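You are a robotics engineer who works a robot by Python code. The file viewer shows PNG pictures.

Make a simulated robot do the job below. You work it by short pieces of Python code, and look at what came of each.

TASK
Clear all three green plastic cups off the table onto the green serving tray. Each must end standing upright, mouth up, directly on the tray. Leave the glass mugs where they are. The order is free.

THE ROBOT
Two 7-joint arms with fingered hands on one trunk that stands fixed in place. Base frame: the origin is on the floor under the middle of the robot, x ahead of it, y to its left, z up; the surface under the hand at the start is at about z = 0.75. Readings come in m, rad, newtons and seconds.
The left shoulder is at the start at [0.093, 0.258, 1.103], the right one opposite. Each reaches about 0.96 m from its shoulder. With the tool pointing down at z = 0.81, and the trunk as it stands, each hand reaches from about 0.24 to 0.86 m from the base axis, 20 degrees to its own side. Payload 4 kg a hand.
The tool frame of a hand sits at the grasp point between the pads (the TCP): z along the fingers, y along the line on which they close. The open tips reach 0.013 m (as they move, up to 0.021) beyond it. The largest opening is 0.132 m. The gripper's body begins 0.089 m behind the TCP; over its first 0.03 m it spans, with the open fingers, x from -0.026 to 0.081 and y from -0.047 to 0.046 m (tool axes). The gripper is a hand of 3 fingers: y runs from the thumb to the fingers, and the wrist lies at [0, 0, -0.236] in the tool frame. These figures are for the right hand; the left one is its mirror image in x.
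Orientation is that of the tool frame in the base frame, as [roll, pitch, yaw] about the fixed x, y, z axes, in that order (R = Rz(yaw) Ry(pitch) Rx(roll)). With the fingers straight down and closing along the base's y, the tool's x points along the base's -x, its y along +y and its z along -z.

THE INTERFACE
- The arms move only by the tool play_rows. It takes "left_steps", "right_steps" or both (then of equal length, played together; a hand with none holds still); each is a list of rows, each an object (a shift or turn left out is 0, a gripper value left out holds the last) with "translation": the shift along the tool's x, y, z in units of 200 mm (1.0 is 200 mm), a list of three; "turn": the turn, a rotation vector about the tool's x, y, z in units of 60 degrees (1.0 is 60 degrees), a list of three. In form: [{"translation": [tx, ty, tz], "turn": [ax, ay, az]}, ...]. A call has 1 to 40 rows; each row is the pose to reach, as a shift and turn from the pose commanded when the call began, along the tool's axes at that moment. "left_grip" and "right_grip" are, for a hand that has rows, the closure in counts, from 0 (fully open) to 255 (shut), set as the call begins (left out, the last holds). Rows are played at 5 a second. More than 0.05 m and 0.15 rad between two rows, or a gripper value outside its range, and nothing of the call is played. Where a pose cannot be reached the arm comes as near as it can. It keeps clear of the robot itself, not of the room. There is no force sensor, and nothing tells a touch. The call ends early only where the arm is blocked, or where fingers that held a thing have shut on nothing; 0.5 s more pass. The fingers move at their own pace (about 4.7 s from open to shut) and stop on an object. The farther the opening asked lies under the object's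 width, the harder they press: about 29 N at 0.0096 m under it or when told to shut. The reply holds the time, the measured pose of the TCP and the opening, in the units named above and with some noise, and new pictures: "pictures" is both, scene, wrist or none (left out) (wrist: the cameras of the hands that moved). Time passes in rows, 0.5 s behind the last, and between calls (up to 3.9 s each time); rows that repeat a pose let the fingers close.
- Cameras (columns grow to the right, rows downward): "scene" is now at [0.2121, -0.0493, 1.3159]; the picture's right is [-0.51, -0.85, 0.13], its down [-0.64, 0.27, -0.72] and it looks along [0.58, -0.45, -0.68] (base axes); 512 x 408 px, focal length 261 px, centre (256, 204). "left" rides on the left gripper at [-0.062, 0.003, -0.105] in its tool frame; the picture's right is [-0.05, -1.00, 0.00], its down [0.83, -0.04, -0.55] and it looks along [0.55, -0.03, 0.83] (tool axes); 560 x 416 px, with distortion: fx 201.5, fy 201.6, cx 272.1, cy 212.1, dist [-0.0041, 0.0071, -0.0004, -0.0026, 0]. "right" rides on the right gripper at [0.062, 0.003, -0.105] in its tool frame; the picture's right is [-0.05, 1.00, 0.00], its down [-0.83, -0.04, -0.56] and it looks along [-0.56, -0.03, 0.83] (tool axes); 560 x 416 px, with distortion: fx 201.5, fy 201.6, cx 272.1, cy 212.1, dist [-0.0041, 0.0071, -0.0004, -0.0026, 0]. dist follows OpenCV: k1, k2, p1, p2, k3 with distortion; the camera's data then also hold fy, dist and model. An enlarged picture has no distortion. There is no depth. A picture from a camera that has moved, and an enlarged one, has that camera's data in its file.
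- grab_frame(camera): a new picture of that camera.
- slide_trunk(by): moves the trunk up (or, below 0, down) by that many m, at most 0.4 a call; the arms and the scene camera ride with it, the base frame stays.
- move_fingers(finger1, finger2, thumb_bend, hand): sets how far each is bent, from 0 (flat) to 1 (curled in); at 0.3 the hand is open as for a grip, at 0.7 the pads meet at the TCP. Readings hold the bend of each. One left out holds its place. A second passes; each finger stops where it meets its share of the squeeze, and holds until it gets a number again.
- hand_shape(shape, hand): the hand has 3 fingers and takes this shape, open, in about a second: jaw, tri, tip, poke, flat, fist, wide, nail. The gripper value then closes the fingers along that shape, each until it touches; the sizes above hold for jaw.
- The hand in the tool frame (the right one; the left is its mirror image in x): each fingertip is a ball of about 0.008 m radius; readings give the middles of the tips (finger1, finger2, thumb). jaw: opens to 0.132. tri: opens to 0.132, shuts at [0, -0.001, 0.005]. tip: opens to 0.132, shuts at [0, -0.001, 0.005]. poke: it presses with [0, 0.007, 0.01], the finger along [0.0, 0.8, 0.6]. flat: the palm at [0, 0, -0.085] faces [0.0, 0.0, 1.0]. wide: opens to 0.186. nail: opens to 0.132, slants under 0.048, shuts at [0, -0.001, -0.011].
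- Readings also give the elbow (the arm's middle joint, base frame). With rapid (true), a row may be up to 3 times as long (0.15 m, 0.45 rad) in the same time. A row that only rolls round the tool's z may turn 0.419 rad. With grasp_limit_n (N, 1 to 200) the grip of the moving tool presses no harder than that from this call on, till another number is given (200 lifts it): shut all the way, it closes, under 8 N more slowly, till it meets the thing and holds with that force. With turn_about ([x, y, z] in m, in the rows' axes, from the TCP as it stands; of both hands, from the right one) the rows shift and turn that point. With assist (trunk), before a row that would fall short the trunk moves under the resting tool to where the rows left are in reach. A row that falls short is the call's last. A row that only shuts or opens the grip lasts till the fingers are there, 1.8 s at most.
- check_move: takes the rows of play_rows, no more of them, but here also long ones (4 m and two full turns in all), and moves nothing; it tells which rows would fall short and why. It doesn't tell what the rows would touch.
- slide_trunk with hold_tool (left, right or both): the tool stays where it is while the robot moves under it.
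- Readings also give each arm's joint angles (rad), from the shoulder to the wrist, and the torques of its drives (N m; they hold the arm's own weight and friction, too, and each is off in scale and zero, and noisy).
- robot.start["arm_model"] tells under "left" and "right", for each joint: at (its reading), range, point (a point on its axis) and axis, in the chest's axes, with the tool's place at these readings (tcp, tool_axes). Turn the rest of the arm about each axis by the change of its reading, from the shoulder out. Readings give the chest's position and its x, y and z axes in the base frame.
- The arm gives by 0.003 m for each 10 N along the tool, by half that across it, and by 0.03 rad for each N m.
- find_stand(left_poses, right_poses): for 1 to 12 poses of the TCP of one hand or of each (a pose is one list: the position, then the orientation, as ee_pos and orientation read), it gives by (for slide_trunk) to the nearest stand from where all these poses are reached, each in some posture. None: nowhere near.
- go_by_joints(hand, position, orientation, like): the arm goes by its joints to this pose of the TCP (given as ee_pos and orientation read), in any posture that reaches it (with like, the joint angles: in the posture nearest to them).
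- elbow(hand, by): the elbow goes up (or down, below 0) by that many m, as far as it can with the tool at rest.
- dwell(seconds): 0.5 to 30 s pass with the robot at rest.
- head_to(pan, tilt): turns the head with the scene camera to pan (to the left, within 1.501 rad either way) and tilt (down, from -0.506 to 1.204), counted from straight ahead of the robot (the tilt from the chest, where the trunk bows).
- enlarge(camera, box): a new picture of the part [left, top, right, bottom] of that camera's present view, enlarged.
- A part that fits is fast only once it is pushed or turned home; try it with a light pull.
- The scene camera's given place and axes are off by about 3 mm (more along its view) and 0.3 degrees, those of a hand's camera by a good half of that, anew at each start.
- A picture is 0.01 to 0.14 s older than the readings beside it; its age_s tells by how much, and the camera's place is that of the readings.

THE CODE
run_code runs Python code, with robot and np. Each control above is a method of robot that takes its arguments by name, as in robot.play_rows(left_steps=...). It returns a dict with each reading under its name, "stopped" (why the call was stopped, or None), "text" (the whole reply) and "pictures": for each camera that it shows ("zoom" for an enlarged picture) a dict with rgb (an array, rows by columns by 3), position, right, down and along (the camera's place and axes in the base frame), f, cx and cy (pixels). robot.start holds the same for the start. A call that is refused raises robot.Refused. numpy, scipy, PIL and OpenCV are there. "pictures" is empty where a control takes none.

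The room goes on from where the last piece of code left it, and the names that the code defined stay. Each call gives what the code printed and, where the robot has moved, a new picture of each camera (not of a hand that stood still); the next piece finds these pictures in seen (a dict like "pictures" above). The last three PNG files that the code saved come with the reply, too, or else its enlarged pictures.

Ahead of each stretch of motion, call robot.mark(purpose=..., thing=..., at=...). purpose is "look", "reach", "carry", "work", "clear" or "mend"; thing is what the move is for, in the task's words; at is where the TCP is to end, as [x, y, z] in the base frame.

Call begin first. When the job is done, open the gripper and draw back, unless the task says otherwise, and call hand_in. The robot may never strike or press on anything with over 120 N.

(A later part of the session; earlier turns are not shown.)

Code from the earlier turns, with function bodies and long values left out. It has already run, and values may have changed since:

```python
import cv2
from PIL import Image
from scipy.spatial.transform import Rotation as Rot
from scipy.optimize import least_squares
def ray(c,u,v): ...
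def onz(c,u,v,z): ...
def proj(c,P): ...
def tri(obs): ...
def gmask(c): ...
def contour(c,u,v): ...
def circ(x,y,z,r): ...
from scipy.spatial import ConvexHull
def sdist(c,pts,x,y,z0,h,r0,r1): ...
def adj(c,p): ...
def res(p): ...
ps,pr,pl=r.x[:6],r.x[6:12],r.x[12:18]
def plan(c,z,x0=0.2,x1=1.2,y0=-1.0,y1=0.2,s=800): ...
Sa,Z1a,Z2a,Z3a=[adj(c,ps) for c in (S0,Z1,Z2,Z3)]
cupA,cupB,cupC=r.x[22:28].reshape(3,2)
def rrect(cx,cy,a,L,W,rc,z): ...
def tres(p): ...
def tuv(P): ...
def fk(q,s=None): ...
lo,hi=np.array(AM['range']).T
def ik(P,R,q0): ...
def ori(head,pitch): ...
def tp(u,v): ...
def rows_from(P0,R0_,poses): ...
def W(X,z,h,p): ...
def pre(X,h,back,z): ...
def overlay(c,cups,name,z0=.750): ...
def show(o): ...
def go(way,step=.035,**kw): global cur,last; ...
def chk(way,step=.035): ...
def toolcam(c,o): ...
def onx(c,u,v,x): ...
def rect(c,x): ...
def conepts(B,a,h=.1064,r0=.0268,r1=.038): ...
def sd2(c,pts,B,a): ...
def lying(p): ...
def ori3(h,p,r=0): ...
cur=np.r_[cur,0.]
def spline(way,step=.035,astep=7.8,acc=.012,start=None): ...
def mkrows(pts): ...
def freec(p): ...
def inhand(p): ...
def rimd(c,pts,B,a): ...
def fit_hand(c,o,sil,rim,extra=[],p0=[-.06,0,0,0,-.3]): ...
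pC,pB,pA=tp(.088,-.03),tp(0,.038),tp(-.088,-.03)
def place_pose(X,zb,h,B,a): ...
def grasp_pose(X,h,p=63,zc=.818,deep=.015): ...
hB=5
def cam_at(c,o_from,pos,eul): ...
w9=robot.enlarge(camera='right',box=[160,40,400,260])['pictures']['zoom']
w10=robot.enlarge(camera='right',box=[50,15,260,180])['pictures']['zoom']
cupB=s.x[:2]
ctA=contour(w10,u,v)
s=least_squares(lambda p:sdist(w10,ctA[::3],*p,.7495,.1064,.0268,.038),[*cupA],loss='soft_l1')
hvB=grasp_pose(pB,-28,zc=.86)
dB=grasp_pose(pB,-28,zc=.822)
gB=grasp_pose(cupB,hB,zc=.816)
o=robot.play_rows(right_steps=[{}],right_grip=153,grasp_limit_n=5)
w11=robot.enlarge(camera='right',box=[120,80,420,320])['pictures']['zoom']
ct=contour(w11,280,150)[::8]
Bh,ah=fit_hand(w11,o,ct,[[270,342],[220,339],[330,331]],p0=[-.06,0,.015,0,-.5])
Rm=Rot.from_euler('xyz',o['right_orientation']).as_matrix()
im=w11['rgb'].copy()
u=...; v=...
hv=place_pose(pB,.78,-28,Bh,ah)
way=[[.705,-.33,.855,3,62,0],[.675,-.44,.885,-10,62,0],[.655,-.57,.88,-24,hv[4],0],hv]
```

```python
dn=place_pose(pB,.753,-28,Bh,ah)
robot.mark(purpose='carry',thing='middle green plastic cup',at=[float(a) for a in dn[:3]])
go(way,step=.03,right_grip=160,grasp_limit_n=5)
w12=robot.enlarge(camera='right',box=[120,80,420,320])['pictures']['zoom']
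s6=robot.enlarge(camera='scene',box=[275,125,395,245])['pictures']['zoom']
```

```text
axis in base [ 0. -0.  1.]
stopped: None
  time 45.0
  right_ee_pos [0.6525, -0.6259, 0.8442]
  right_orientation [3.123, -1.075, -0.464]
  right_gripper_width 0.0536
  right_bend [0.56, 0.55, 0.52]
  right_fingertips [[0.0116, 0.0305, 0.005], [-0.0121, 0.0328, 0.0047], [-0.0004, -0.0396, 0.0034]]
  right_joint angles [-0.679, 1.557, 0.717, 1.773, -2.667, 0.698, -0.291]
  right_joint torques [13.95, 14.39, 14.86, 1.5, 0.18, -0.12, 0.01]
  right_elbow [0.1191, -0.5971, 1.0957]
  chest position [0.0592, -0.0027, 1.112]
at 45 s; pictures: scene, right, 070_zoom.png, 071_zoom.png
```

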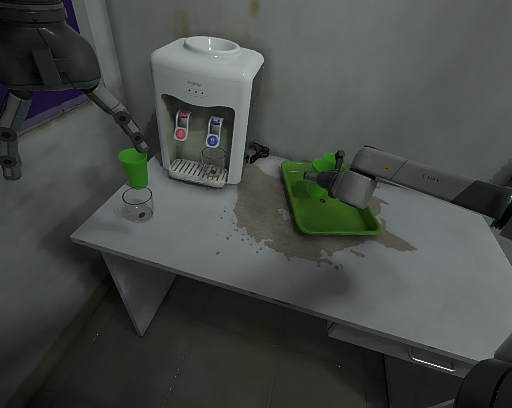

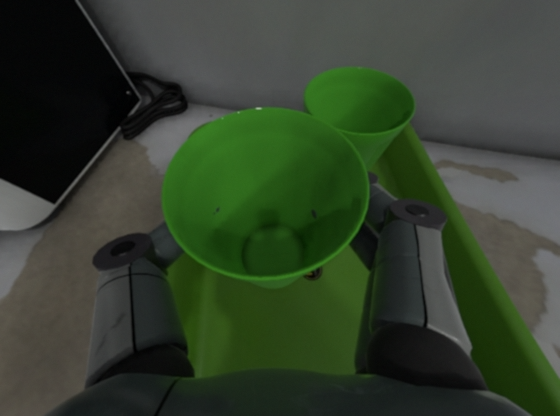

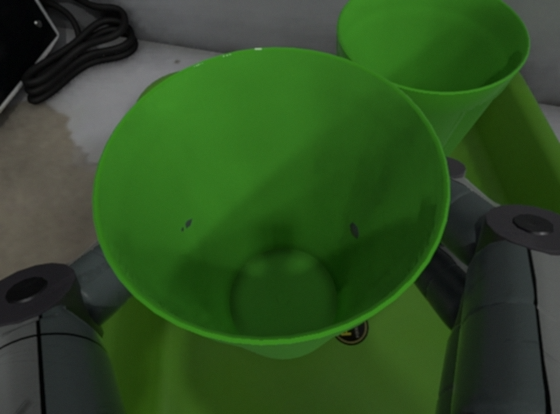

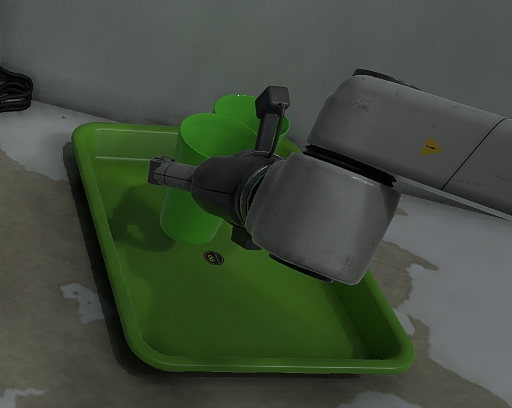

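```python
dn=place_pose(pB,.7515,-28,Bh,ah)
go([dn],step=.012)
out=[*pre(pB,-28,.07,.88),-26,62,0]
robot.mark(purpose='clear',thing='middle green plastic cup',at=[float(a) for a in out[:3]])
o=robot.play_rows(right_steps=[{}],right_grip=62);show(o)
# mug
mr=[(w10,np.array([[89,277],[103,246],[150,218],[195,209],[230,222],[238,238],[215,271],[170,293],[125,301],[97,292]])),(Z1a,np.array([[144,270],[165,241],[215,228],[255,240],[266,260],[250,286],[198,302],[158,291]]))]
def mres(p):
    o_=[]
    for c,q in mr:
        H=ConvexHull(proj(c,circ(*p))).equations;o_.append((q@H[:,:2].T+H[:,2]).max(1))
    return np.concatenate(o_)
s=least_squares(mres,[.785,-.103,.823,.04]);print('mug',s.x,np.std(s.fun));mug=s.x
cupA=np.array([.921,-.126])
```

```text
axis in base [ 0. -0.  1.]
stopped: None
  time 46.3
  right_ee_pos [0.6538, -0.6257, 0.8127]
  right_orientation [3.123, -1.075, -0.462]
  right_gripper_width 0.0536
  right_bend [0.56, 0.55, 0.52]
  right_fingertips [[0.0116, 0.0305, 0.005], [-0.0121, 0.0328, 0.0047], [-0.0004, -0.0396, 0.0034]]
  right_joint angles [-0.766, 1.611, 0.717, 1.756, -2.761, 0.675, -0.141]
  right_joint torques [14.66, 11.98, 14.65, 0.74, 0.16, -0.06, -0.08]
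  right_elbow [0.1375, -0.5951, 1.0983]
  chest position [0.0607, -0.0026, 1.1101]
stopped: None
  time 48.0
  right_ee_pos [0.6539, -0.6257, 0.8131]
  right_orientation [3.123, -1.075, -0.464]
  right_gripper_width 0.099
  right_bend [0.4, 0.4, 0.4]
  right_fingertips [[0.0123, 0.058, 0.0042], [-0.0123, 0.057, 0.0059], [0.0002, -0.0586, 0.0043]]
  right_joint angles [-0.766, 1.611, 0.717, 1.756, -2.759, 0.675, -0.143]
  right_joint torques [13.73, 12.13, 14.09, 1.02, 0.09, -0.07, -0.03]
  right_elbow [0.1375, -0.5951, 1.0983]
  chest position [0.0607, -0.0026, 1.1102]
mug [ 0.7803 -0.1034  0.8249  0.0358] 1.5308716107071476
at 48 s; pictures: scene, right
```

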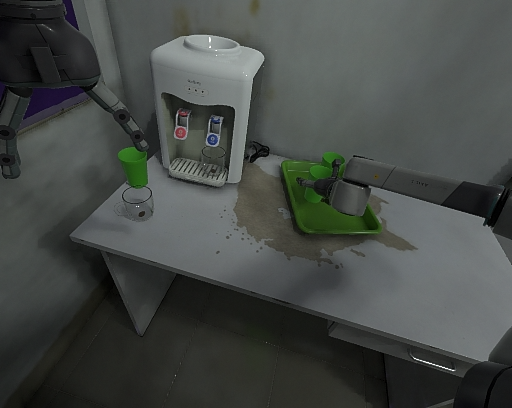

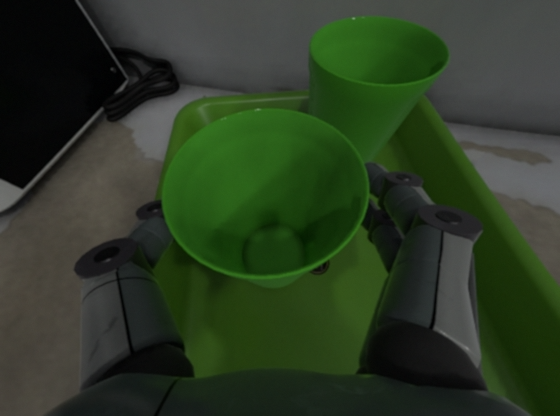

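```python
qn=np.array(o['right_joint angles'])
def ikfix(P,R,q0,j,val):
    def f(q):
        p,r,_=fk(q);return np.r_[(p-P)*10,Rot.from_matrix(r@R.T).as_rotvec()*2,(q[j]-val),(q-q0)*.002]
    s=least_squares(f,np.clip(q0,lo+.02,hi-.02),bounds=(lo+.005,hi-.005));return s.x,np.linalg.norm(s.fun[:7])
hA=22
for nm,g in(('graspA',grasp_pose(cupA,hA,60,zc=.819)),('preA',[*pre(cupA,hA,.08,.895),hA,60,0]),('mid',[.70,-.3,.92,5,60,0]),('placeA',grasp_pose(pA,-28,60,zc=.822))):
    print(nm,np.round(g,3))
    for v in(-2.75,-2.4,-2.0,-1.6,-1.2):
        q,e=ikfix(np.array(g[:3]),ori3(*g[3:]),np.array([.8,.3,0,1.2,v,.8,-1.7]),4,v);pts=fk(q)[2]
        print('  ',q,round(e,3),pts[3])
```

```text
graspA [ 0.933 -0.121  0.812 22.    60.     0.   ]
   [ 1.1073 -0.1038  0.2137  0.7855 -2.75    0.7222 -2.3057] 0.0 [ 0.3682 -0.2296  0.9041]
   [ 1.1707  0.1267 -0.3285  0.727  -2.4     0.6117 -2.0444] 0.0 [ 0.3795 -0.2911  0.9213]
   [ 1.3331  0.2897 -0.918   0.6828 -2.      0.4587 -1.8467] 0.0 [ 0.3951 -0.3313  0.9633]
   [ 1.5071  0.3473 -1.4339  0.6664 -1.6     0.313  -1.7711] 0.0 [ 0.4077 -0.3445  1.0046]
   [ 1.6351  0.3463 -1.8221  0.6785 -1.2     0.1944 -1.8278] 0.0 [ 0.4152 -0.3448  1.0338]
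preA [ 0.847 -0.156  0.895 22.    60.     0.   ]
   [ 0.8851 -0.0248  0.1119  1.4078 -2.75    1.0977 -2.0763] 0.0 [ 0.3187 -0.2533  0.8476]
   [ 1.0443  0.4452 -0.4709  1.3516 -2.4     0.8795 -1.6335] 0.0 [ 0.3349 -0.3916  0.9033]
   [ 1.7718  0.7213 -1.6557  1.3074 -2.      0.4426 -1.0815] 0.0 [ 0.368  -0.459   1.0863]
   [ 2.2903  0.4315 -2.5606  1.2749 -1.6012  0.026  -0.7922] 0.042 [ 0.3864 -0.3846  1.2218]
   [ 2.2571  0.4753 -2.5606  1.2827 -1.2018 -0.0131 -1.2382] 0.055 [ 0.3849 -0.3983  1.2096]
mid [ 0.7  -0.3   0.92  5.   60.    0.  ]
   [ 0.5228  0.2024  0.2275  2.0355 -2.75    1.3096 -1.7467] 0.0 [ 0.2106 -0.3335  0.792 ]
   [ 1.7176  1.2635 -1.4973  1.9785 -2.4073  0.7849 -0.5958] 0.011 [ 0.2249 -0.5725  1.0914]
   [ 2.4103  1.162  -2.2616  1.8988 -2.1509  0.5974 -0.5871] 0.262 [ 0.2347 -0.5603  1.1736]
   [ 2.6164  1.064  -2.5606  1.8064 -1.8016  0.3993 -0.8241] 0.459 [ 0.2377 -0.5469  1.2129]
   [ 2.526   1.1525 -2.5606  1.7434 -1.3891  0.2311 -1.3581] 0.614 [ 0.227  -0.5616  1.1825]
placeA [  0.542  -0.646   0.814 -28.     60.      0.   ]
   [ 0.502  -0.099   1.1204  1.969  -2.75    1.1649 -2.305 ] 0.0 [ 0.19   -0.2528  0.7762]
   [-0.2939  0.7388  0.7424  1.9105 -2.4647  0.7742 -1.278 ] 0.097 [-0.0106 -0.5028  0.8887]
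   [-0.5234  0.9266  0.7997  1.8282 -2.2017  0.6016 -1.2779] 0.349 [-0.022  -0.5434  0.9549]
   [-1.1469  1.183   1.0519  1.7181 -1.7225  0.2047 -1.3953] 0.523 [-0.0064 -0.5831  1.0701]
   [-1.1469  1.1916  0.8183  1.7573 -1.068  -0.224  -2.1004] 0.523 [-0.0066 -0.5824  1.0641]
at 48 s; pictures: none, as the robot has not moved
```

```python
gA=grasp_pose(cupA,hA,60,zc=.819);preA=[*pre(cupA,hA,.08,.895),hA,60,0]
for mid in([[.62,-.45,.93,-5,50,0],[.72,-.27,.93,12,50,0]],[[.62,-.45,.93,5,40,0],[.72,-.27,.93,20,45,0]],[[.62,-.45,.93,10,55,0],[.72,-.27,.93,25,58,0]],[[.6,-.45,.97,-10,60,0],[.72,-.27,.96,10,60,0]]):
    print(mid,robot.check_move(right_steps=mkrows([out]+mid+[preA,gA]))['text'].split('\n')[0])
out2=[.57,-.54,.91,-20,60,0]
q1,e=ik(np.array(out2[:3]),ori3(*out2[3:]),qn);print(q1,e)
q2,e=ikfix(np.array(preA[:3]),ori3(*preA[3:]),np.array([.8,.3,0,1.2,-2.5,.8,-1.7]),4,-2.5);print(q2)
nD=np.array([-.736,.677])
for s_ in np.linspace(0,1,11):
    p,R,pts=fk(q1+(q2-q1)*s_);print(p,R[:,2],round((p[:2]-[.794,-.415])@nD,3),pts[5])
```

```text
[[0.62, -0.45, 0.93, -5, 50, 0], [0.72, -0.27, 0.93, 12, 50, 0]] right hand would fall short: row 5 (row 5: joint 1, 2 at its end (1 is at the shoulder); short by 0.092 m and 0.0 rad; another posture of the arm reaches the last pose; with assist the robot looks for a place from which the rows are in reach)
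[[0.62, -0.45, 0.93, 5, 40, 0], [0.72, -0.27, 0.93, 20, 45, 0]] right hand would fall short: row 5 (row 5: joint 1, 2 at its end (1 is at the shoulder); short by 0.094 m and 0.0 rad; another posture of the arm reaches the last pose; with assist the robot looks for a place from which the rows are in reach)
[[0.62, -0.45, 0.93, 10, 55, 0], [0.72, -0.27, 0.93, 25, 58, 0]] right hand would fall short: row 5 (row 5: joint 1, 2 at its end (1 is at the shoulder); short by 0.094 m and 0.0 rad; another posture of the arm reaches the last pose; with assist the robot looks for a place from which the rows are in reach)
[[0.6, -0.45, 0.97, -10, 60, 0], [0.72, -0.27, 0.96, 10, 60, 0]] right hand would fall short: row 5 (row 5: joint 1, 2 at its end (1 is at the shoulder); short by 0.092 m and 0.0 rad; another posture of the arm reaches the last pose; with assist the robot looks for a place from which the rows are in reach)
[-0.8284  1.2255  1.0902  2.1555 -2.4544  0.8446 -0.68  ] 0.00038360574900981725
[ 0.967   0.3166 -0.2815  1.3663 -2.5     0.956  -1.7595]
[ 0.57 -0.54  0.91] [ 0.8138 -0.2964 -0.4999] 0.08 [ 0.3777 -0.47    1.0281]
[ 0.564  -0.5881  0.8964] [ 0.7853 -0.3553 -0.507 ] 0.052 [ 0.3784 -0.5041  1.0162]
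[ 0.5624 -0.617   0.8714] [ 0.7605 -0.3765 -0.5291] 0.034 [ 0.3827 -0.5281  0.9965]
[ 0.571  -0.6244  0.8392] [ 0.7467 -0.3598 -0.5594] 0.022 [ 0.3946 -0.5394  0.9714]
[ 0.5932 -0.609   0.8061] [ 0.7471 -0.3081 -0.589 ] 0.016 [ 0.4167 -0.5362  0.9452]
[ 0.6293 -0.5714  0.7795] [ 0.76   -0.2268 -0.6092] 0.015 [ 0.4497 -0.5178  0.9235]
[ 0.6762 -0.5134  0.7663] [ 0.7797 -0.1234 -0.6139] 0.02 [ 0.492  -0.4843  0.9114]
[ 0.7283 -0.4383  0.7712] [ 0.799  -0.007  -0.6013] 0.033 [ 0.5395 -0.4367  0.9132]
[ 0.7784 -0.3504  0.7958] [ 0.8112  0.1127 -0.5739] 0.055 [ 0.5867 -0.3771  0.9314]
[ 0.8197 -0.2546  0.8386] [ 0.8123  0.226  -0.5377] 0.09 [ 0.6277 -0.308   0.9656]
[ 0.8468 -0.156   0.895 ] [ 0.803   0.3244 -0.5   ] 0.136 [ 0.6571 -0.2326  1.0131]
at 48 s; pictures: scene
```

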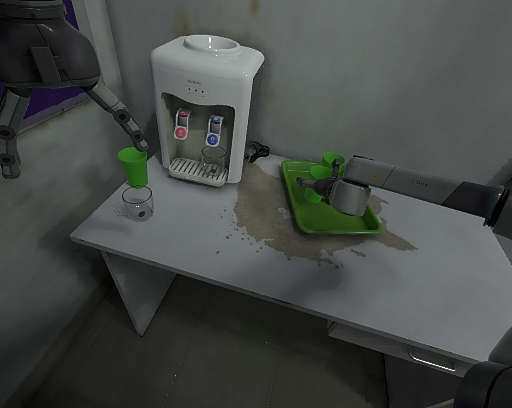

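```python
def jac(q):
    p,R,_=fk(q);J=np.zeros((6,7))
    for i in range(7):
        d=q.copy();d[i]+=1e-5;p2,R2,_=fk(d);J[:,i]=np.r_[p2-p,Rot.from_matrix(R2@R.T).as_rotvec()]/1e-5
    return J
def trace(g,q):
    P,R=np.array(g[:3]),ori3(*g[3:]);q,e=ik(P,R,q);prev=None;outq=[]
    for k in range(70):
        n=np.linalg.svd(jac(q))[2][-1]
        if prev is None:
            if fk(q+.02*n)[2][3][2]>fk(q)[2][3][2]: n=-n
        elif n@prev<0:n=-n
        prev=n;outq.append(np.r_[q,fk(q)[2][3]]);q=q+.06*n
        p,r_,_=fk(q);q=q+np.linalg.pinv(jac(q))@np.r_[P-p,Rot.from_matrix(R@r_.T).as_rotvec()]
        if (q<lo).any() or (q>hi).any():break
    return np.array(outq)
np.set_printoptions(linewidth=150,precision=3)
for g in(out2,[.6,-.46,.92,-5,60,0],[.65,-.37,.92,8,60,0]):
    print(g);print(trace(g,np.array([-.6,1.75,.6,2.1,-2.7,.7,-.1]))[::6])
```

```text
[0.57, -0.54, 0.91, -20, 60, 0]
[[-0.751  1.205  1.03   2.155 -2.453  0.859 -0.714  0.02  -0.585  1.038]
 [-0.498  1.103  0.852  2.155 -2.454  0.921 -0.854  0.018 -0.572  0.992]
 [-0.274  0.947  0.734  2.158 -2.471  1.006 -1.033  0.022 -0.546  0.934]
 [-0.09   0.749  0.686  2.164 -2.51   1.105 -1.238  0.037 -0.504  0.873]
 [ 0.065  0.535  0.69   2.174 -2.569  1.204 -1.453  0.064 -0.449  0.822]
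 [ 0.206  0.32   0.731  2.187 -2.646  1.292 -1.672  0.101 -0.385  0.786]
 [ 0.347  0.112  0.8    2.202 -2.735  1.364 -1.891  0.146 -0.319  0.772]
 [ 0.497 -0.081  0.894  2.219 -2.832  1.415 -2.111  0.194 -0.255  0.777]]
[0.6, -0.46, 0.92, -5, 60, 0]
[[-0.693  1.312  0.95   2.14  -2.292  0.729 -0.878  0.053 -0.593  1.052]
 [-0.438  1.225  0.748  2.139 -2.286  0.792 -0.987  0.05  -0.585  1.015]
 [-0.212  1.074  0.608  2.14  -2.295  0.891 -1.141  0.05  -0.565  0.961]
 [-0.038  0.867  0.552  2.145 -2.33   1.019 -1.327  0.059 -0.528  0.897]
 [ 0.099  0.641  0.557  2.153 -2.391  1.153 -1.521  0.079 -0.475  0.84 ]
 [ 0.218  0.413  0.599  2.165 -2.472  1.279 -1.718  0.108 -0.411  0.798]
 [ 0.336  0.191  0.666  2.181 -2.57   1.389 -1.919  0.145 -0.342  0.776]
 [ 0.461 -0.019  0.754  2.2   -2.68   1.477 -2.123  0.185 -0.273  0.775]
 [ 0.599 -0.211  0.865  2.22  -2.798  1.54  -2.33   0.226 -0.211  0.793]]
[0.65, -0.37, 0.92, 8, 60, 0]
[[-0.455  1.637  0.615  2.045 -2.226  0.547 -0.793  0.139 -0.596  1.117]
 [-0.704  1.618  0.872  2.044 -2.219  0.559 -0.822  0.137 -0.596  1.11 ]
 [-0.955  1.609  1.129  2.043 -2.216  0.567 -0.837  0.136 -0.597  1.105]]
at 48 s; pictures: none, as the robot has not moved
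```

```python
way=[out,[.59,-.48,.915,-8,60,0]]
robot.mark(purpose='clear',thing='middle green plastic cup',at=[.59,-.48,.915])
go(way,right_grip=55)
robot.mark(purpose='reach',thing='far green plastic cup',at=[float(a) for a in gA[:3]])
wayA=[[.68,-.29,.92,12,60,0],preA]
t=robot.check_move(right_steps=mkrows(wayA+[gA]))['text'];print(t)
if 'fall short' in t:
    o=robot.elbow(hand='right',by=float(.85-last['right_elbow'][2]));show(o)
    print(robot.check_move(right_steps=mkrows(wayA+[gA]))['text'])
```

```text
stopped: None
  time 50.6
  right_ee_pos [0.5903, -0.4821, 0.915]
  right_orientation [-3.138, -1.048, -0.144]
  right_gripper_width 0.1025
  right_bend [0.39, 0.39, 0.39]
  right_fingertips [[0.012, 0.0591, 0.0054], [-0.0116, 0.0597, 0.0059], [0.0, -0.061, 0.0039]]
  right_joint angles [-0.812, 1.265, 1.07, 2.164, -2.313, 0.733, -0.848]
  right_joint torques [7.26, 10.54, 12.91, 2.37, 0.54, -0.46, 0.01]
  right_elbow [0.0322, -0.5915, 1.0552]
  chest position [0.0584, -0.002, 1.113]
every row is in reach
right fingertips at the last pose, as now bent (base frame): [[0.964, -0.172, 0.819], [0.954, -0.176, 0.798], [0.913, -0.063, 0.809]]
at 51 s; pictures: scene, right
```

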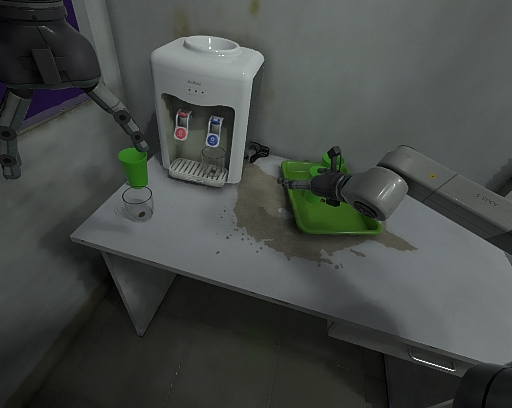

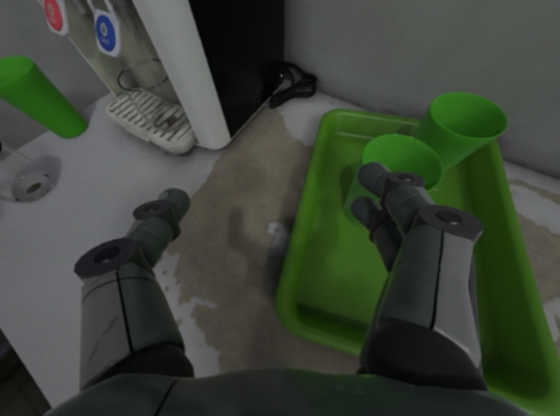

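```python
ptsA=spline(wayA);pts2=spline([gA],.025,start=ptsA[-1])
back=[[.915,-.13,.87,hA,60,0],[.84,-.17,.915,18,60,0],[.68,-.32,.915,5,60,0],[.56,-.56,.885,-20,60,0],grasp_pose(pA,-26,60,zc=.822)]
print(len(ptsA),len(pts2),robot.check_move(right_steps=mkrows(list(ptsA)+list(pts2)+back))['text'])
hp=np.array([[x,y,z] for x in(-.024,.024) for y,z in((.07,.012),(.075,-.05),(.047,-.1))]+[[x,y,z] for x in(-.012,.012) for y,z in((-.07,.012),(-.078,-.05),(-.06,-.075))]+[[-.028,y,z] for y in(-.047,-.03,0) for z in(-.09,-.11,-.13,-.15)]+[[.081,y,-.1] for y in(-.02,.02)]+[[-.055,y,z] for y in(-.04,0) for z in(-.18,-.22)]+[[-.045,-.01,-.1]])
for p in list(ptsA)+list(pts2):
    Q=hp@ori3(*p[3:]).T+p[:3]
    dm=np.hypot(np.maximum(np.linalg.norm(Q[:,:2]-mug[:2],axis=1)-.04,0),np.maximum(Q[:,2]-.826,0)).min()
    print(p[:3],'disp %.3f mug %.3f'%(((Q[:,:2]-[.794,-.415])@nD).min(),dm))
R7=seen['right']
print('taps',tri([(R7,108,31),(Sa,213,139)]),tri([(R7,55,12),(Sa,181,133)]))
```

```text
16 8 every row is in reach
right fingertips at the last pose, as now bent (base frame): [[0.526, -0.703, 0.822], [0.516, -0.699, 0.801], [0.572, -0.593, 0.812]]
[ 0.592 -0.473  0.915] disp 0.051 mug 0.317
[ 0.596 -0.455  0.917] disp 0.058 mug 0.300
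[ 0.606 -0.426  0.918] disp 0.069 mug 0.274
[ 0.619 -0.394  0.919] disp 0.078 mug 0.244
[ 0.634 -0.363  0.92 ] disp 0.086 mug 0.215
[ 0.651 -0.333  0.92 ] disp 0.092 mug 0.186
[ 0.67  -0.304  0.92 ] disp 0.097 mug 0.158
[ 0.69  -0.277  0.92 ] disp 0.099 mug 0.131
[ 0.714 -0.251  0.918] disp 0.099 mug 0.105
[ 0.739 -0.228  0.914] disp 0.095 mug 0.083
[ 0.766 -0.207  0.91 ] disp 0.090 mug 0.068
[ 0.794 -0.187  0.905] disp 0.082 mug 0.063
[ 0.817 -0.173  0.901] disp 0.074 mug 0.058
[ 0.834 -0.163  0.897] disp 0.068 mug 0.055
[ 0.844 -0.158  0.896] disp 0.065 mug 0.053
[ 0.847 -0.156  0.895] disp 0.064 mug 0.053
[ 0.851 -0.154  0.891] disp 0.062 mug 0.050
[ 0.863 -0.149  0.879] disp 0.056 mug 0.044
[ 0.879 -0.143  0.864] disp 0.049 mug 0.047
[ 0.895 -0.136  0.848] disp 0.041 mug 0.037
[ 0.911 -0.13   0.833] disp 0.034 mug 0.028
[ 0.924 -0.125  0.821] disp 0.028 mug 0.016
[ 0.931 -0.122  0.814] disp 0.025 mug 0.012
[ 0.933 -0.121  0.811] disp 0.024 mug 0.012
taps (array([ 0.837, -0.339,  0.916]), [np.float64(0.0015335788062694415), np.float64(0.0015335788062694321)]) (array([ 0.899, -0.265,  0.915]), [np.float64(0.0005770956598607935), np.float64(0.0005770956598608697)])
at 51 s; pictures: scene
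```

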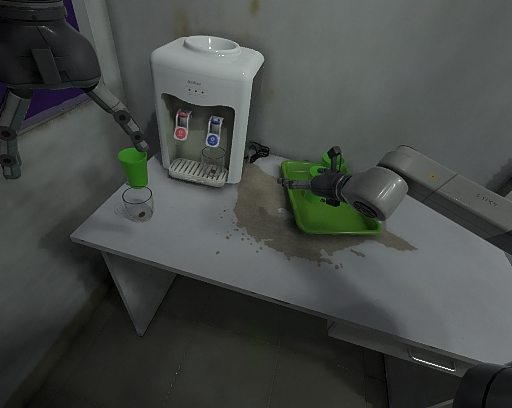

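```python
hA=24;pAx=58
gA=grasp_pose(cupA,hA,pAx,zc=.821);preA=[*pre(cupA,hA,.075,.89),hA,pAx,0]
wayA=[[.68,-.29,.92,12,59,0],preA]
ptsA=spline(wayA);pts2=spline([gA],.025,start=ptsA[-1])
t=robot.check_move(right_steps=mkrows(list(ptsA)+list(pts2)))['text'];print(t)
if 'every row' in t:
    robot.mark(purpose='reach',thing='far green plastic cup',at=[float(a) for a in gA[:3]])
    go(wayA,right_grip=62)
    w13=robot.enlarge(camera='right',box=[160,40,400,260])['pictures']['zoom']
    s7=robot.enlarge(camera='scene',box=[80,90,250,230])['pictures']['zoom']
```

```text
every row is in reach
right fingertips at the last pose, as now bent (base frame): [[0.966, -0.17, 0.82], [0.955, -0.175, 0.8], [0.911, -0.064, 0.811]]
stopped: None
  time 54.9
  right_ee_pos [0.8538, -0.1561, 0.889]
  right_orientation [-3.13, -1.013, 0.41]
  right_gripper_width 0.1001
  right_bend [0.4, 0.4, 0.4]
  right_fingertips [[0.0114, 0.0581, 0.0044], [-0.0121, 0.0586, 0.0062], [0.0004, -0.0587, 0.0037]]
  right_joint angles [-1.042, 2.529, 0.935, 1.265, -1.569, 0.204, -1.15]
  right_joint torques [32.14, 2.84, 12.39, -3.4, 0.7, -0.52, 0.0]
  right_elbow [0.3779, -0.4306, 1.164]
  chest position [0.0604, -0.0013, 1.1101]
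at 55 s; pictures: scene, right, 088_zoom.png, 089_zoom.png
```

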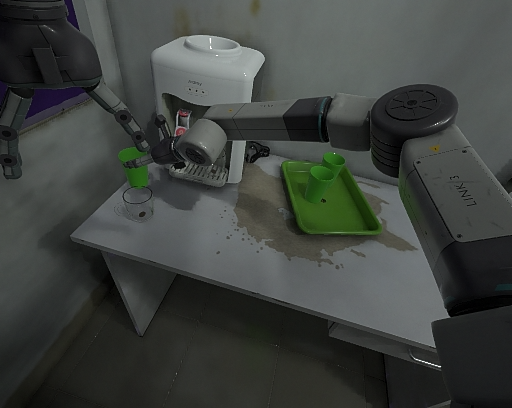

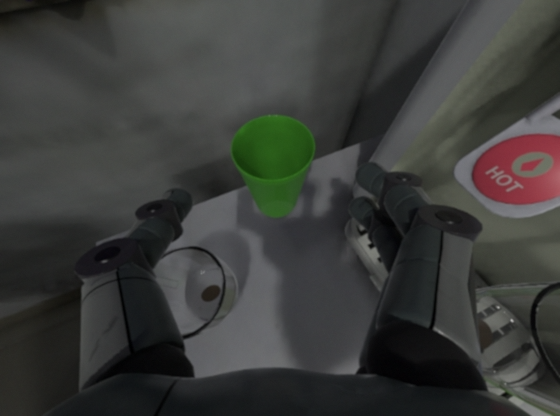

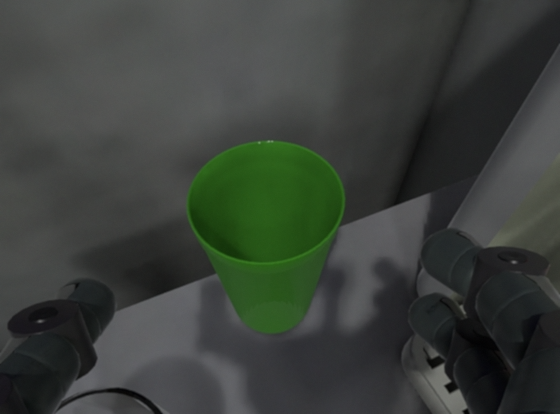

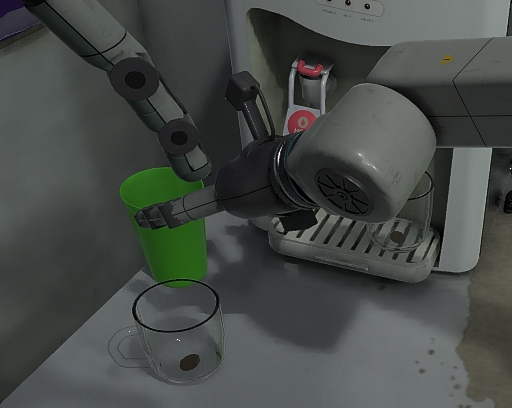

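```python
R8=seen['right'];S8=seen['scene']
ct=contour(w13,268,240)
s=least_squares(lambda p:sdist(w13,ct[::3],*p,.1064,.0268,.038),[*cupA,.75],loss='soft_l1');print(cupA,s.x,np.std(s.fun));cupA=s.x[:2]
gA=grasp_pose(cupA,hA,pAx,zc=.820)
pts2=spline([gA],.025)
print(robot.check_move(right_steps=mkrows(pts2))['text'])
q=np.array(last['right_joint angles'])
for p in pts2:
    q,e=ik(p[:3],ori3(*p[3:]),q);print(q,round(e,4),fk(q)[2][3])
print(trace(cur,np.array(last['right_joint angles']))[::2])
```

```text
[ 0.921 -0.126] [ 0.92  -0.127  0.75 ] 0.6120603011891511
right hand would fall short: row 3, 4, 5, 6, 7, 8 (row 3: joint 1, 2 at its end (1 is at the shoulder); short by 0.02 m and 0.0 rad; another posture of the arm reaches the last pose; with assist the robot looks for a place from which the rows are in reach)
right fingertips at the last pose, as now bent (base frame): [[0.964, -0.171, 0.819], [0.954, -0.176, 0.799], [0.91, -0.067, 0.81]]
[-1.093  2.545  0.968  1.212 -1.515  0.205 -1.233] 0.0002 [ 0.385 -0.428  1.152]
[-1.142  2.556  1.     1.169 -1.468  0.194 -1.308] 0.0526 [ 0.389 -0.424  1.139]
[-1.142  2.556  0.841  1.379  0.269 -0.181 -2.979] 0.1857 [ 0.388 -0.427  1.134]
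[-1.142  2.556  0.831  1.373  0.277 -0.165 -2.984] 0.3875 [ 0.388 -0.427  1.134]
[-1.142  2.556  0.823  1.37   0.288 -0.154 -2.992] 0.5907 [ 0.388 -0.427  1.134]
[-1.142  2.556  0.815  1.367  0.291 -0.146 -2.992] 0.755 [ 0.387 -0.427  1.134]
[-1.142  2.556  0.811  1.366  0.292 -0.142 -2.992] 0.8511 [ 0.387 -0.427  1.134]
[-1.142  2.556  0.81   1.366  0.293 -0.141 -2.992] 0.8786 [ 0.387 -0.427  1.134]
[[-1.072  2.536  0.954  1.235 -1.532  0.206 -1.206  0.382 -0.431  1.157]
 [-1.116  2.513  1.036  1.235 -1.592  0.246 -1.205  0.38  -0.436  1.146]]
at 55 s; pictures: scene
```

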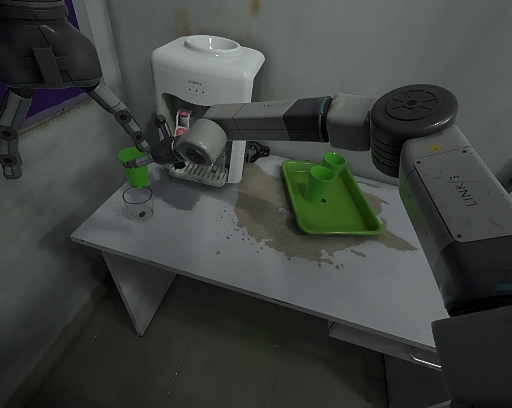

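```python
robot.mark(purpose='reach',thing='far green plastic cup',at=[float(a) for a in gA[:3]])
o=robot.slide_trunk(by=-.10,hold_tool='right');print(o['text'])
back=[[.915,-.13,.87,hA,pAx,0],[.84,-.17,.915,18,pAx,0],[.68,-.32,.915,5,pAx,0],[.56,-.56,.885,-20,pAx,0],grasp_pose(pA,-26,pAx,zc=.823)]
print(robot.check_move(right_steps=mkrows(list(pts2)+back))['text'])
```

```text
time: 57.1
left_ee_pos: [0.5766, -0.0295, 0.9961]
left_orientation: [3.135, 0.0, -3.141]
left_gripper_width: 0.1318
left_shape: jaw
left_bend: [0.3, 0.3, 0.3]
left_fingertips: [[-0.0127, 0.0741, 0.0045], [0.012, 0.074, 0.005], [-0.0001, -0.075, 0.0043]]
left_joint angles: [2.541, 0.271, -1.464, 1.642, 2.107, -1.766, 3.025]
left_joint torques: [25.15, 0.53, 11.01, -2.98, -1.08, -0.06, -0.03]
left_elbow: [0.4345, 0.3215, 1.1503]
right_ee_pos: [0.8511, -0.1567, 0.8908]
right_orientation: [-3.14, -1.012, 0.418]
right_gripper_width: 0.1001
right_shape: jaw
right_bend: [0.4, 0.4, 0.4]
right_fingertips: [[0.0114, 0.0581, 0.0044], [-0.0121, 0.0586, 0.0062], [0.0004, -0.0587, 0.0037]]
right_joint angles: [-0.599, 2.372, 0.993, 1.534, -1.602, 0.44, -1.082]
right_joint torques: [26.99, 5.26, 13.63, -4.15, 0.82, -0.53, -0.08]
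right_elbow: [0.3811, -0.4768, 1.0951]
trunk travel left (down, up): [-0.047, 0.414]
chest position: [0.1169, -0.0011, 0.9895]
chest axes: [[0.9044, 0.0004, -0.4267], [0.0, 1.0, 0.0011], [0.4267, -0.001, 0.9044]]
head pan, tilt: [-0.55, 0.532]
every row is in reach
right fingertips at the last pose, as now bent (base frame): [[0.527, -0.704, 0.822], [0.516, -0.698, 0.801], [0.571, -0.595, 0.813]]
at 57 s; pictures: scene, left
```

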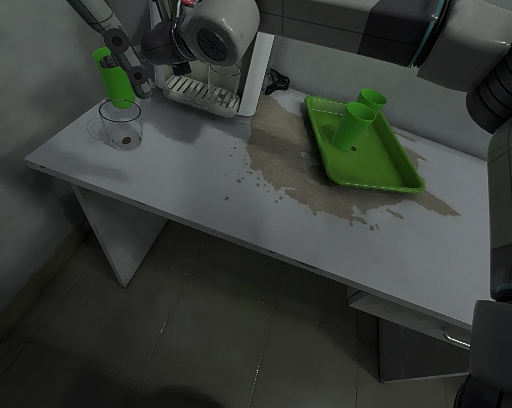

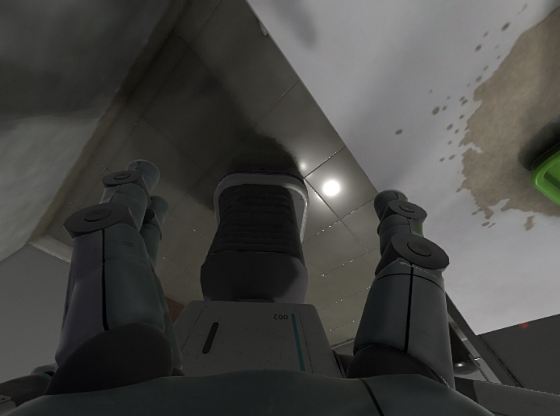

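```python
st_now=o
_fk=fk
def fk(q,s=None): return _fk(q,s or st_now)
q=np.array(o['right_joint angles'])
for p in pts2:
    q,e=ik(p[:3],ori3(*p[3:]),q)
print(q,e)
if e<.01:
    go([gA],step=.025,right_grip=66,grasp_limit_n=8)
    err=np.linalg.norm(np.array(last['right_ee_pos'])-gA[:3]);print('err',err)
    if err<.005:
        o=robot.play_rows(right_steps=[{}],right_grip=154,grasp_limit_n=5);show(o)
    w14=robot.enlarge(camera='right',box=[120,80,420,320])['pictures']['zoom']
    s8=robot.enlarge(camera='scene',box=[60,20,240,165])['pictures']['zoom']
```

```text
[-1.043  2.556  1.346  1.141 -1.662  0.446 -1.295] 0.00013598153688556115
stopped: None
  time 59.2
  right_ee_pos [0.9309, -0.1233, 0.8112]
  right_orientation [-3.139, -1.01, 0.418]
  right_gripper_width 0.098
  right_bend [0.4, 0.4, 0.41]
  right_fingertips [[0.0126, 0.0566, 0.0058], [-0.0117, 0.0568, 0.0059], [0.0003, -0.0581, 0.0052]]
  right_joint angles [-1.0, 2.546, 1.293, 1.175, -1.663, 0.433, -1.251]
  right_joint torques [32.15, 0.67, 13.53, -1.07, 0.74, -0.56, -0.01]
  right_elbow [0.444, -0.424, 1.0089]
  chest position [0.118, 0.0003, 0.9893]
err 0.0015114077214352926
stopped: None
  time 60.9
  right_ee_pos [0.9296, -0.1228, 0.8114]
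  right_orientation [-3.137, -1.01, 0.418]
  right_gripper_width 0.0557
  right_bend [0.56, 0.54, 0.52]
  right_fingertips [[0.0114, 0.0322, 0.0052], [-0.0122, 0.0347, 0.0046], [0.0006, -0.0397, 0.0041]]
  right_joint angles [-1.0, 2.548, 1.292, 1.175, -1.663, 0.433, -1.25]
  right_joint torques [32.79, 1.4, 13.78, -1.28, 0.81, -0.53, -0.01]
  right_elbow [0.444, -0.424, 1.0089]
  chest position [0.118, 0.0003, 0.9892]
at 61 s; pictures: scene, right, 098_zoom.png, 099_zoom.png
```

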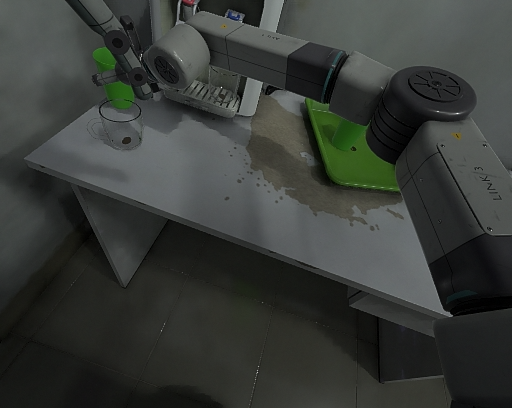

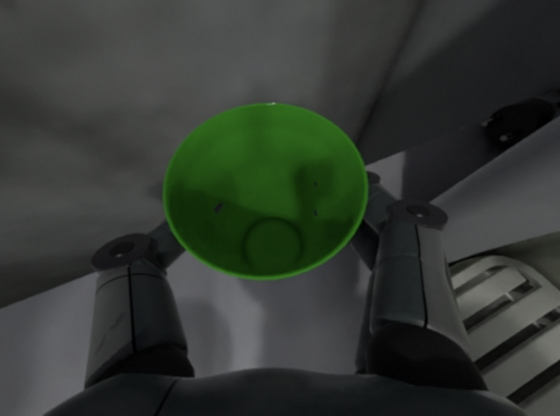

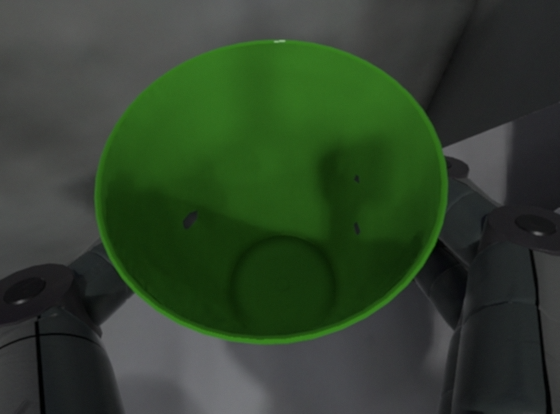

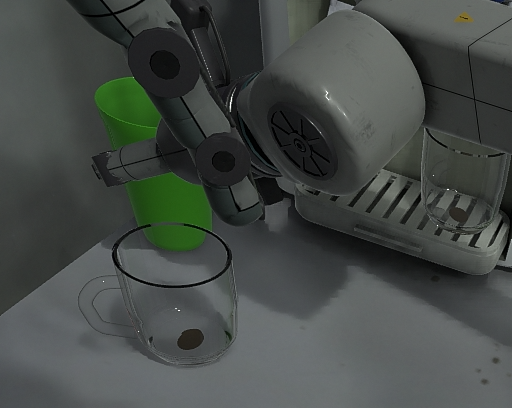

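```python
ct=contour(w14,280,150)[::8]
Rm=Rot.from_euler('xyz',o['right_orientation']).as_matrix()
B0=Rm.T@(np.r_[cupA,.7495]-o['right_ee_pos']);a0=Rm[2];print(B0,a0)
Bh,ah=fit_hand(w14,o,ct,[[270,345]],p0=[*B0,a0[1]/a0[0],a0[2]/a0[0]]);print(o['right_ee_pos']+Rm@Bh,Rm@ah)
Bh,ah=B0,a0
hv=place_pose(pA,.785,-26,Bh,ah);dn=place_pose(pA,.753,-26,Bh,ah)
way=[[.912,-.131,.868,hA,pAx,0],[.84,-.168,.912,21,pAx,0],[.675,-.32,.912,6,pAx,0],[.555,-.54,.89,-18,pAx,0],hv]
t=robot.check_move(right_steps=mkrows(list(spline(way,.03))+[dn]))['text'];print(len(spline(way,.03)),t)
if 'every row' in t:
    robot.mark(purpose='carry',thing='far green plastic cup',at=[float(a) for a in dn[:3]])
    go(way,step=.03)
    w15=robot.enlarge(camera='right',box=[120,80,420,320])['pictures']['zoom']
    s9=robot.enlarge(camera='scene',box=[290,70,450,205])['pictures']['zoom']
```

```text
[-0.058  0.     0.024] [ 0.847 -0.002 -0.532]
base [-0.058 -0.004  0.023] axis [ 0.841  0.013 -0.541] tilt [  0.907 -32.734] axis at x=0 [ 0.    -0.003 -0.014] 0.7215445552901477
[ 0.918 -0.124  0.75 ] [-0.003 -0.019  1.   ]
axis in base [ 0. -0.  1.]
axis in base [ 0. -0.  1.]
28 every row is in reach
right fingertips at the last pose, as now bent (base frame): [[0.536, -0.679, 0.822], [0.524, -0.676, 0.802], [0.561, -0.612, 0.813]]
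stopped: None
  time 67.5
  right_ee_pos [0.5402, -0.6448, 0.8471]
  right_orientation [-3.132, -1.005, -0.459]
  right_gripper_width 0.055
  right_bend [0.56, 0.54, 0.52]
  right_fingertips [[0.012, 0.0305, 0.0049], [-0.0124, 0.0338, 0.0049], [0.0006, -0.0397, 0.0041]]
  right_joint angles [-0.559, 0.911, 1.333, 2.107, -2.096, 0.984, -1.192]
  right_joint torques [0.05, 12.41, 12.67, 3.17, 0.59, -0.53, 0.0]
  right_elbow [-0.0024, -0.5455, 0.8699]
  chest position [0.1164, -0.0029, 0.9905]
at 68 s; pictures: scene, right, 103_zoom.png, 104_zoom.png
```

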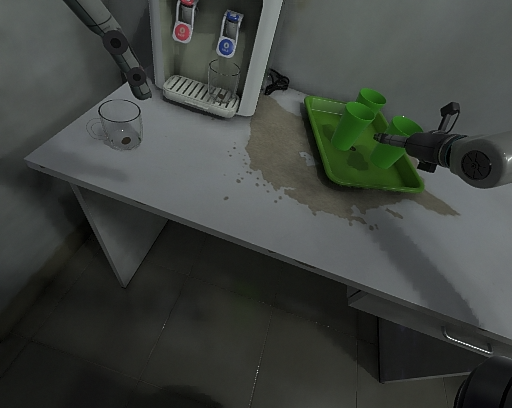

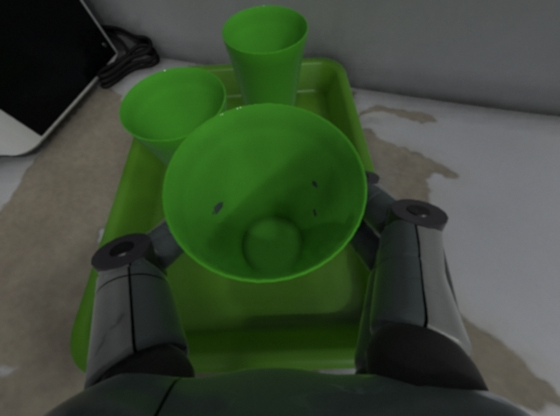

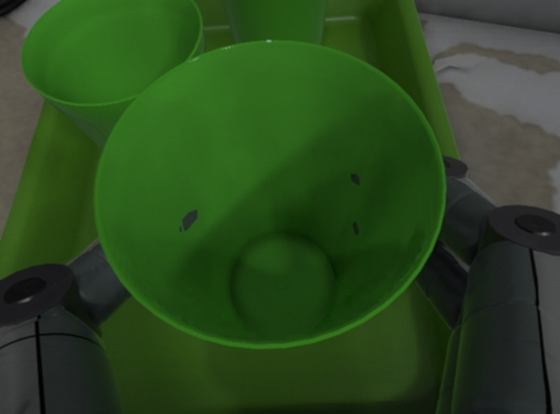

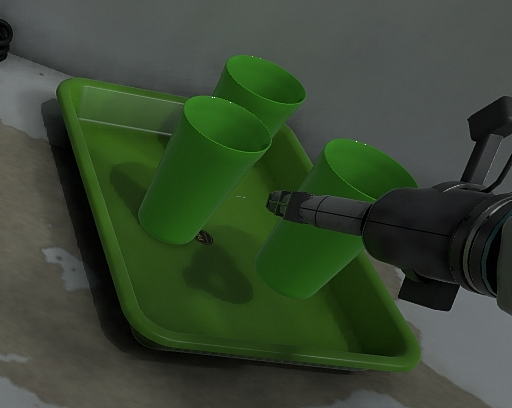

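```python
dn=place_pose(pA,.7525,-26,Bh,ah)
fin=[[*pre(pA,-26,.035,.875),-26,pAx,0],[*pre(pA,-26,.06,.95),-26,52,0]]
t=robot.check_move(right_steps=mkrows([dn]+fin))['text'];print(t)
go([dn],step=.012)
robot.mark(purpose='clear',thing='far green plastic cup',at=[float(a) for a in fin[-1][:3]])
o=robot.play_rows(right_steps=[{}],right_grip=62);show(o)
if 'every row' in t: go(fin,step=.03,right_grip=30)
s10=robot.enlarge(camera='scene',box=[290,70,450,205])['pictures']['zoom']
s11=robot.enlarge(camera='scene',box=[70,0,290,175])['pictures']['zoom']
w16=robot.enlarge(camera='right',box=[100,0,420,300])['pictures']['zoom']
```

```text
axis in base [ 0. -0.  1.]
every row is in reach
right fingertips at the last pose, as now bent (base frame): [[0.474, -0.648, 0.956], [0.459, -0.644, 0.937], [0.497, -0.581, 0.947]]
stopped: None
  time 68.7
  right_ee_pos [0.5412, -0.6458, 0.8145]
  right_orientation [-3.132, -1.005, -0.461]
  right_gripper_width 0.055
  right_bend [0.56, 0.54, 0.52]
  right_fingertips [[0.012, 0.0305, 0.0049], [-0.0124, 0.0338, 0.0049], [0.0006, -0.0397, 0.0041]]
  right_joint angles [-0.583, 0.89, 1.271, 2.105, -2.143, 0.906, -1.169]
  right_joint torques [-1.23, 11.15, 13.37, 4.32, 0.7, -0.49, -0.02]
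  right_elbow [-0.0083, -0.5431, 0.8659]
  chest position [0.1162, -0.0029, 0.9908]
stopped: None
  time 70.5
  right_ee_pos [0.5411, -0.6458, 0.8148]
  right_orientation [-3.132, -1.005, -0.461]
  right_gripper_width 0.0982
  right_bend [0.4, 0.4, 0.41]
  right_fingertips [[0.0117, 0.0583, 0.005], [-0.0113, 0.0574, 0.006], [-0.0008, -0.0586, 0.0037]]
  right_joint angles [-0.583, 0.89, 1.271, 2.105, -2.143, 0.908, -1.171]
  right_joint torques [-0.99, 11.64, 12.99, 3.88, 0.68, -0.49, -0.04]
  right_elbow [-0.0083, -0.5431, 0.8659]
  chest position [0.1162, -0.0029, 0.9907]
stopped: None
  time 72.7
  right_ee_pos [0.478, -0.6153, 0.9496]
  right_orientation [3.136, -0.905, -0.447]
  right_gripper_width 0.1153
  right_bend [0.35, 0.35, 0.35]
  right_fingertips [[0.0122, 0.0656, 0.0047], [-0.0121, 0.0659, 0.0055], [0.0002, -0.0667, 0.0043]]
  right_joint angles [-0.59, 0.944, 1.709, 2.169, -1.847, 1.374, -1.236]
  right_joint torques [-1.98, 10.63, 11.04, 0.63, 0.57, -0.45, -0.07]
  right_elbow [-0.005, -0.5527, 0.8836]
  chest position [0.1174, -0.0023, 0.9889]
at 73 s; pictures: scene, right, 110_zoom.png, 111_zoom.png, 112_zoom.png
```

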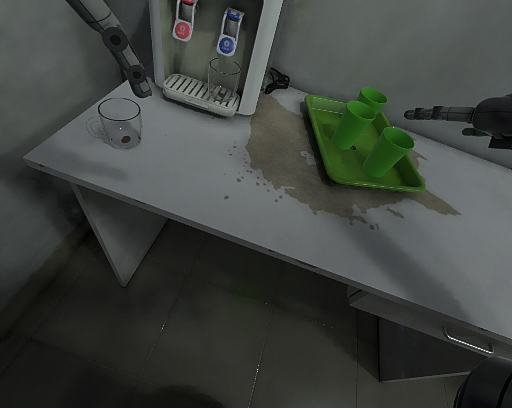

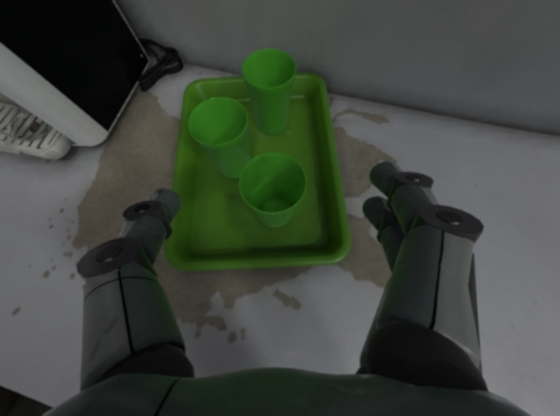

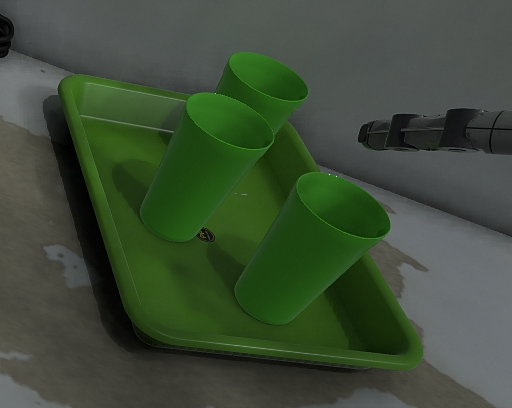

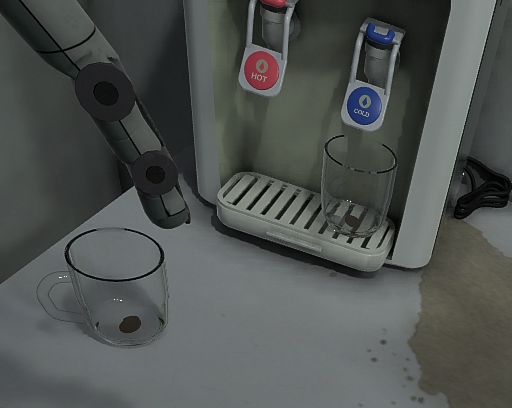

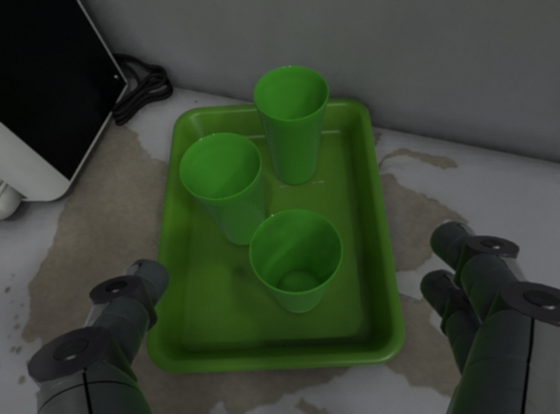

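```python
overlay(w16,[pA,pB,pC],'ov.png',z0=.753)
print('mug spot',onz(Z1a,224,344,.757),onz(adj(s11,ps),130,324,.757))
print('mug handle',onz(Z1a,110,320,.79),onz(adj(s11,ps),37,295,.79))
print('tray sticker',onz(Z3a,216,227,.753),onz(adj(s10,ps),206,235,.753))
```

```text
mug spot [ 0.776 -0.103  0.757] [ 0.778 -0.102  0.757]
mug handle [ 0.791 -0.041  0.79 ] [ 0.789 -0.04   0.79 ]
tray sticker [ 0.617 -0.646  0.753] [ 0.617 -0.647  0.753]
at 73 s; pictures: ov.png
```

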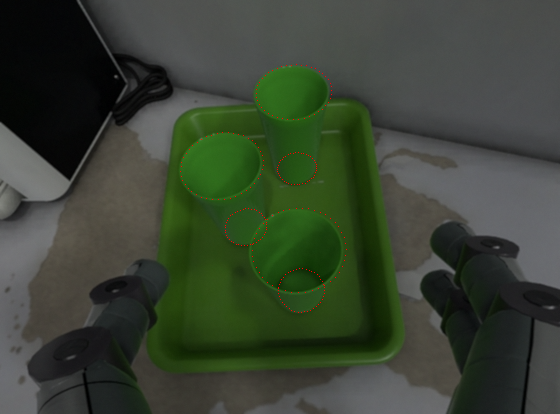

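Request:
hand_in()

```text
Handed in.
```

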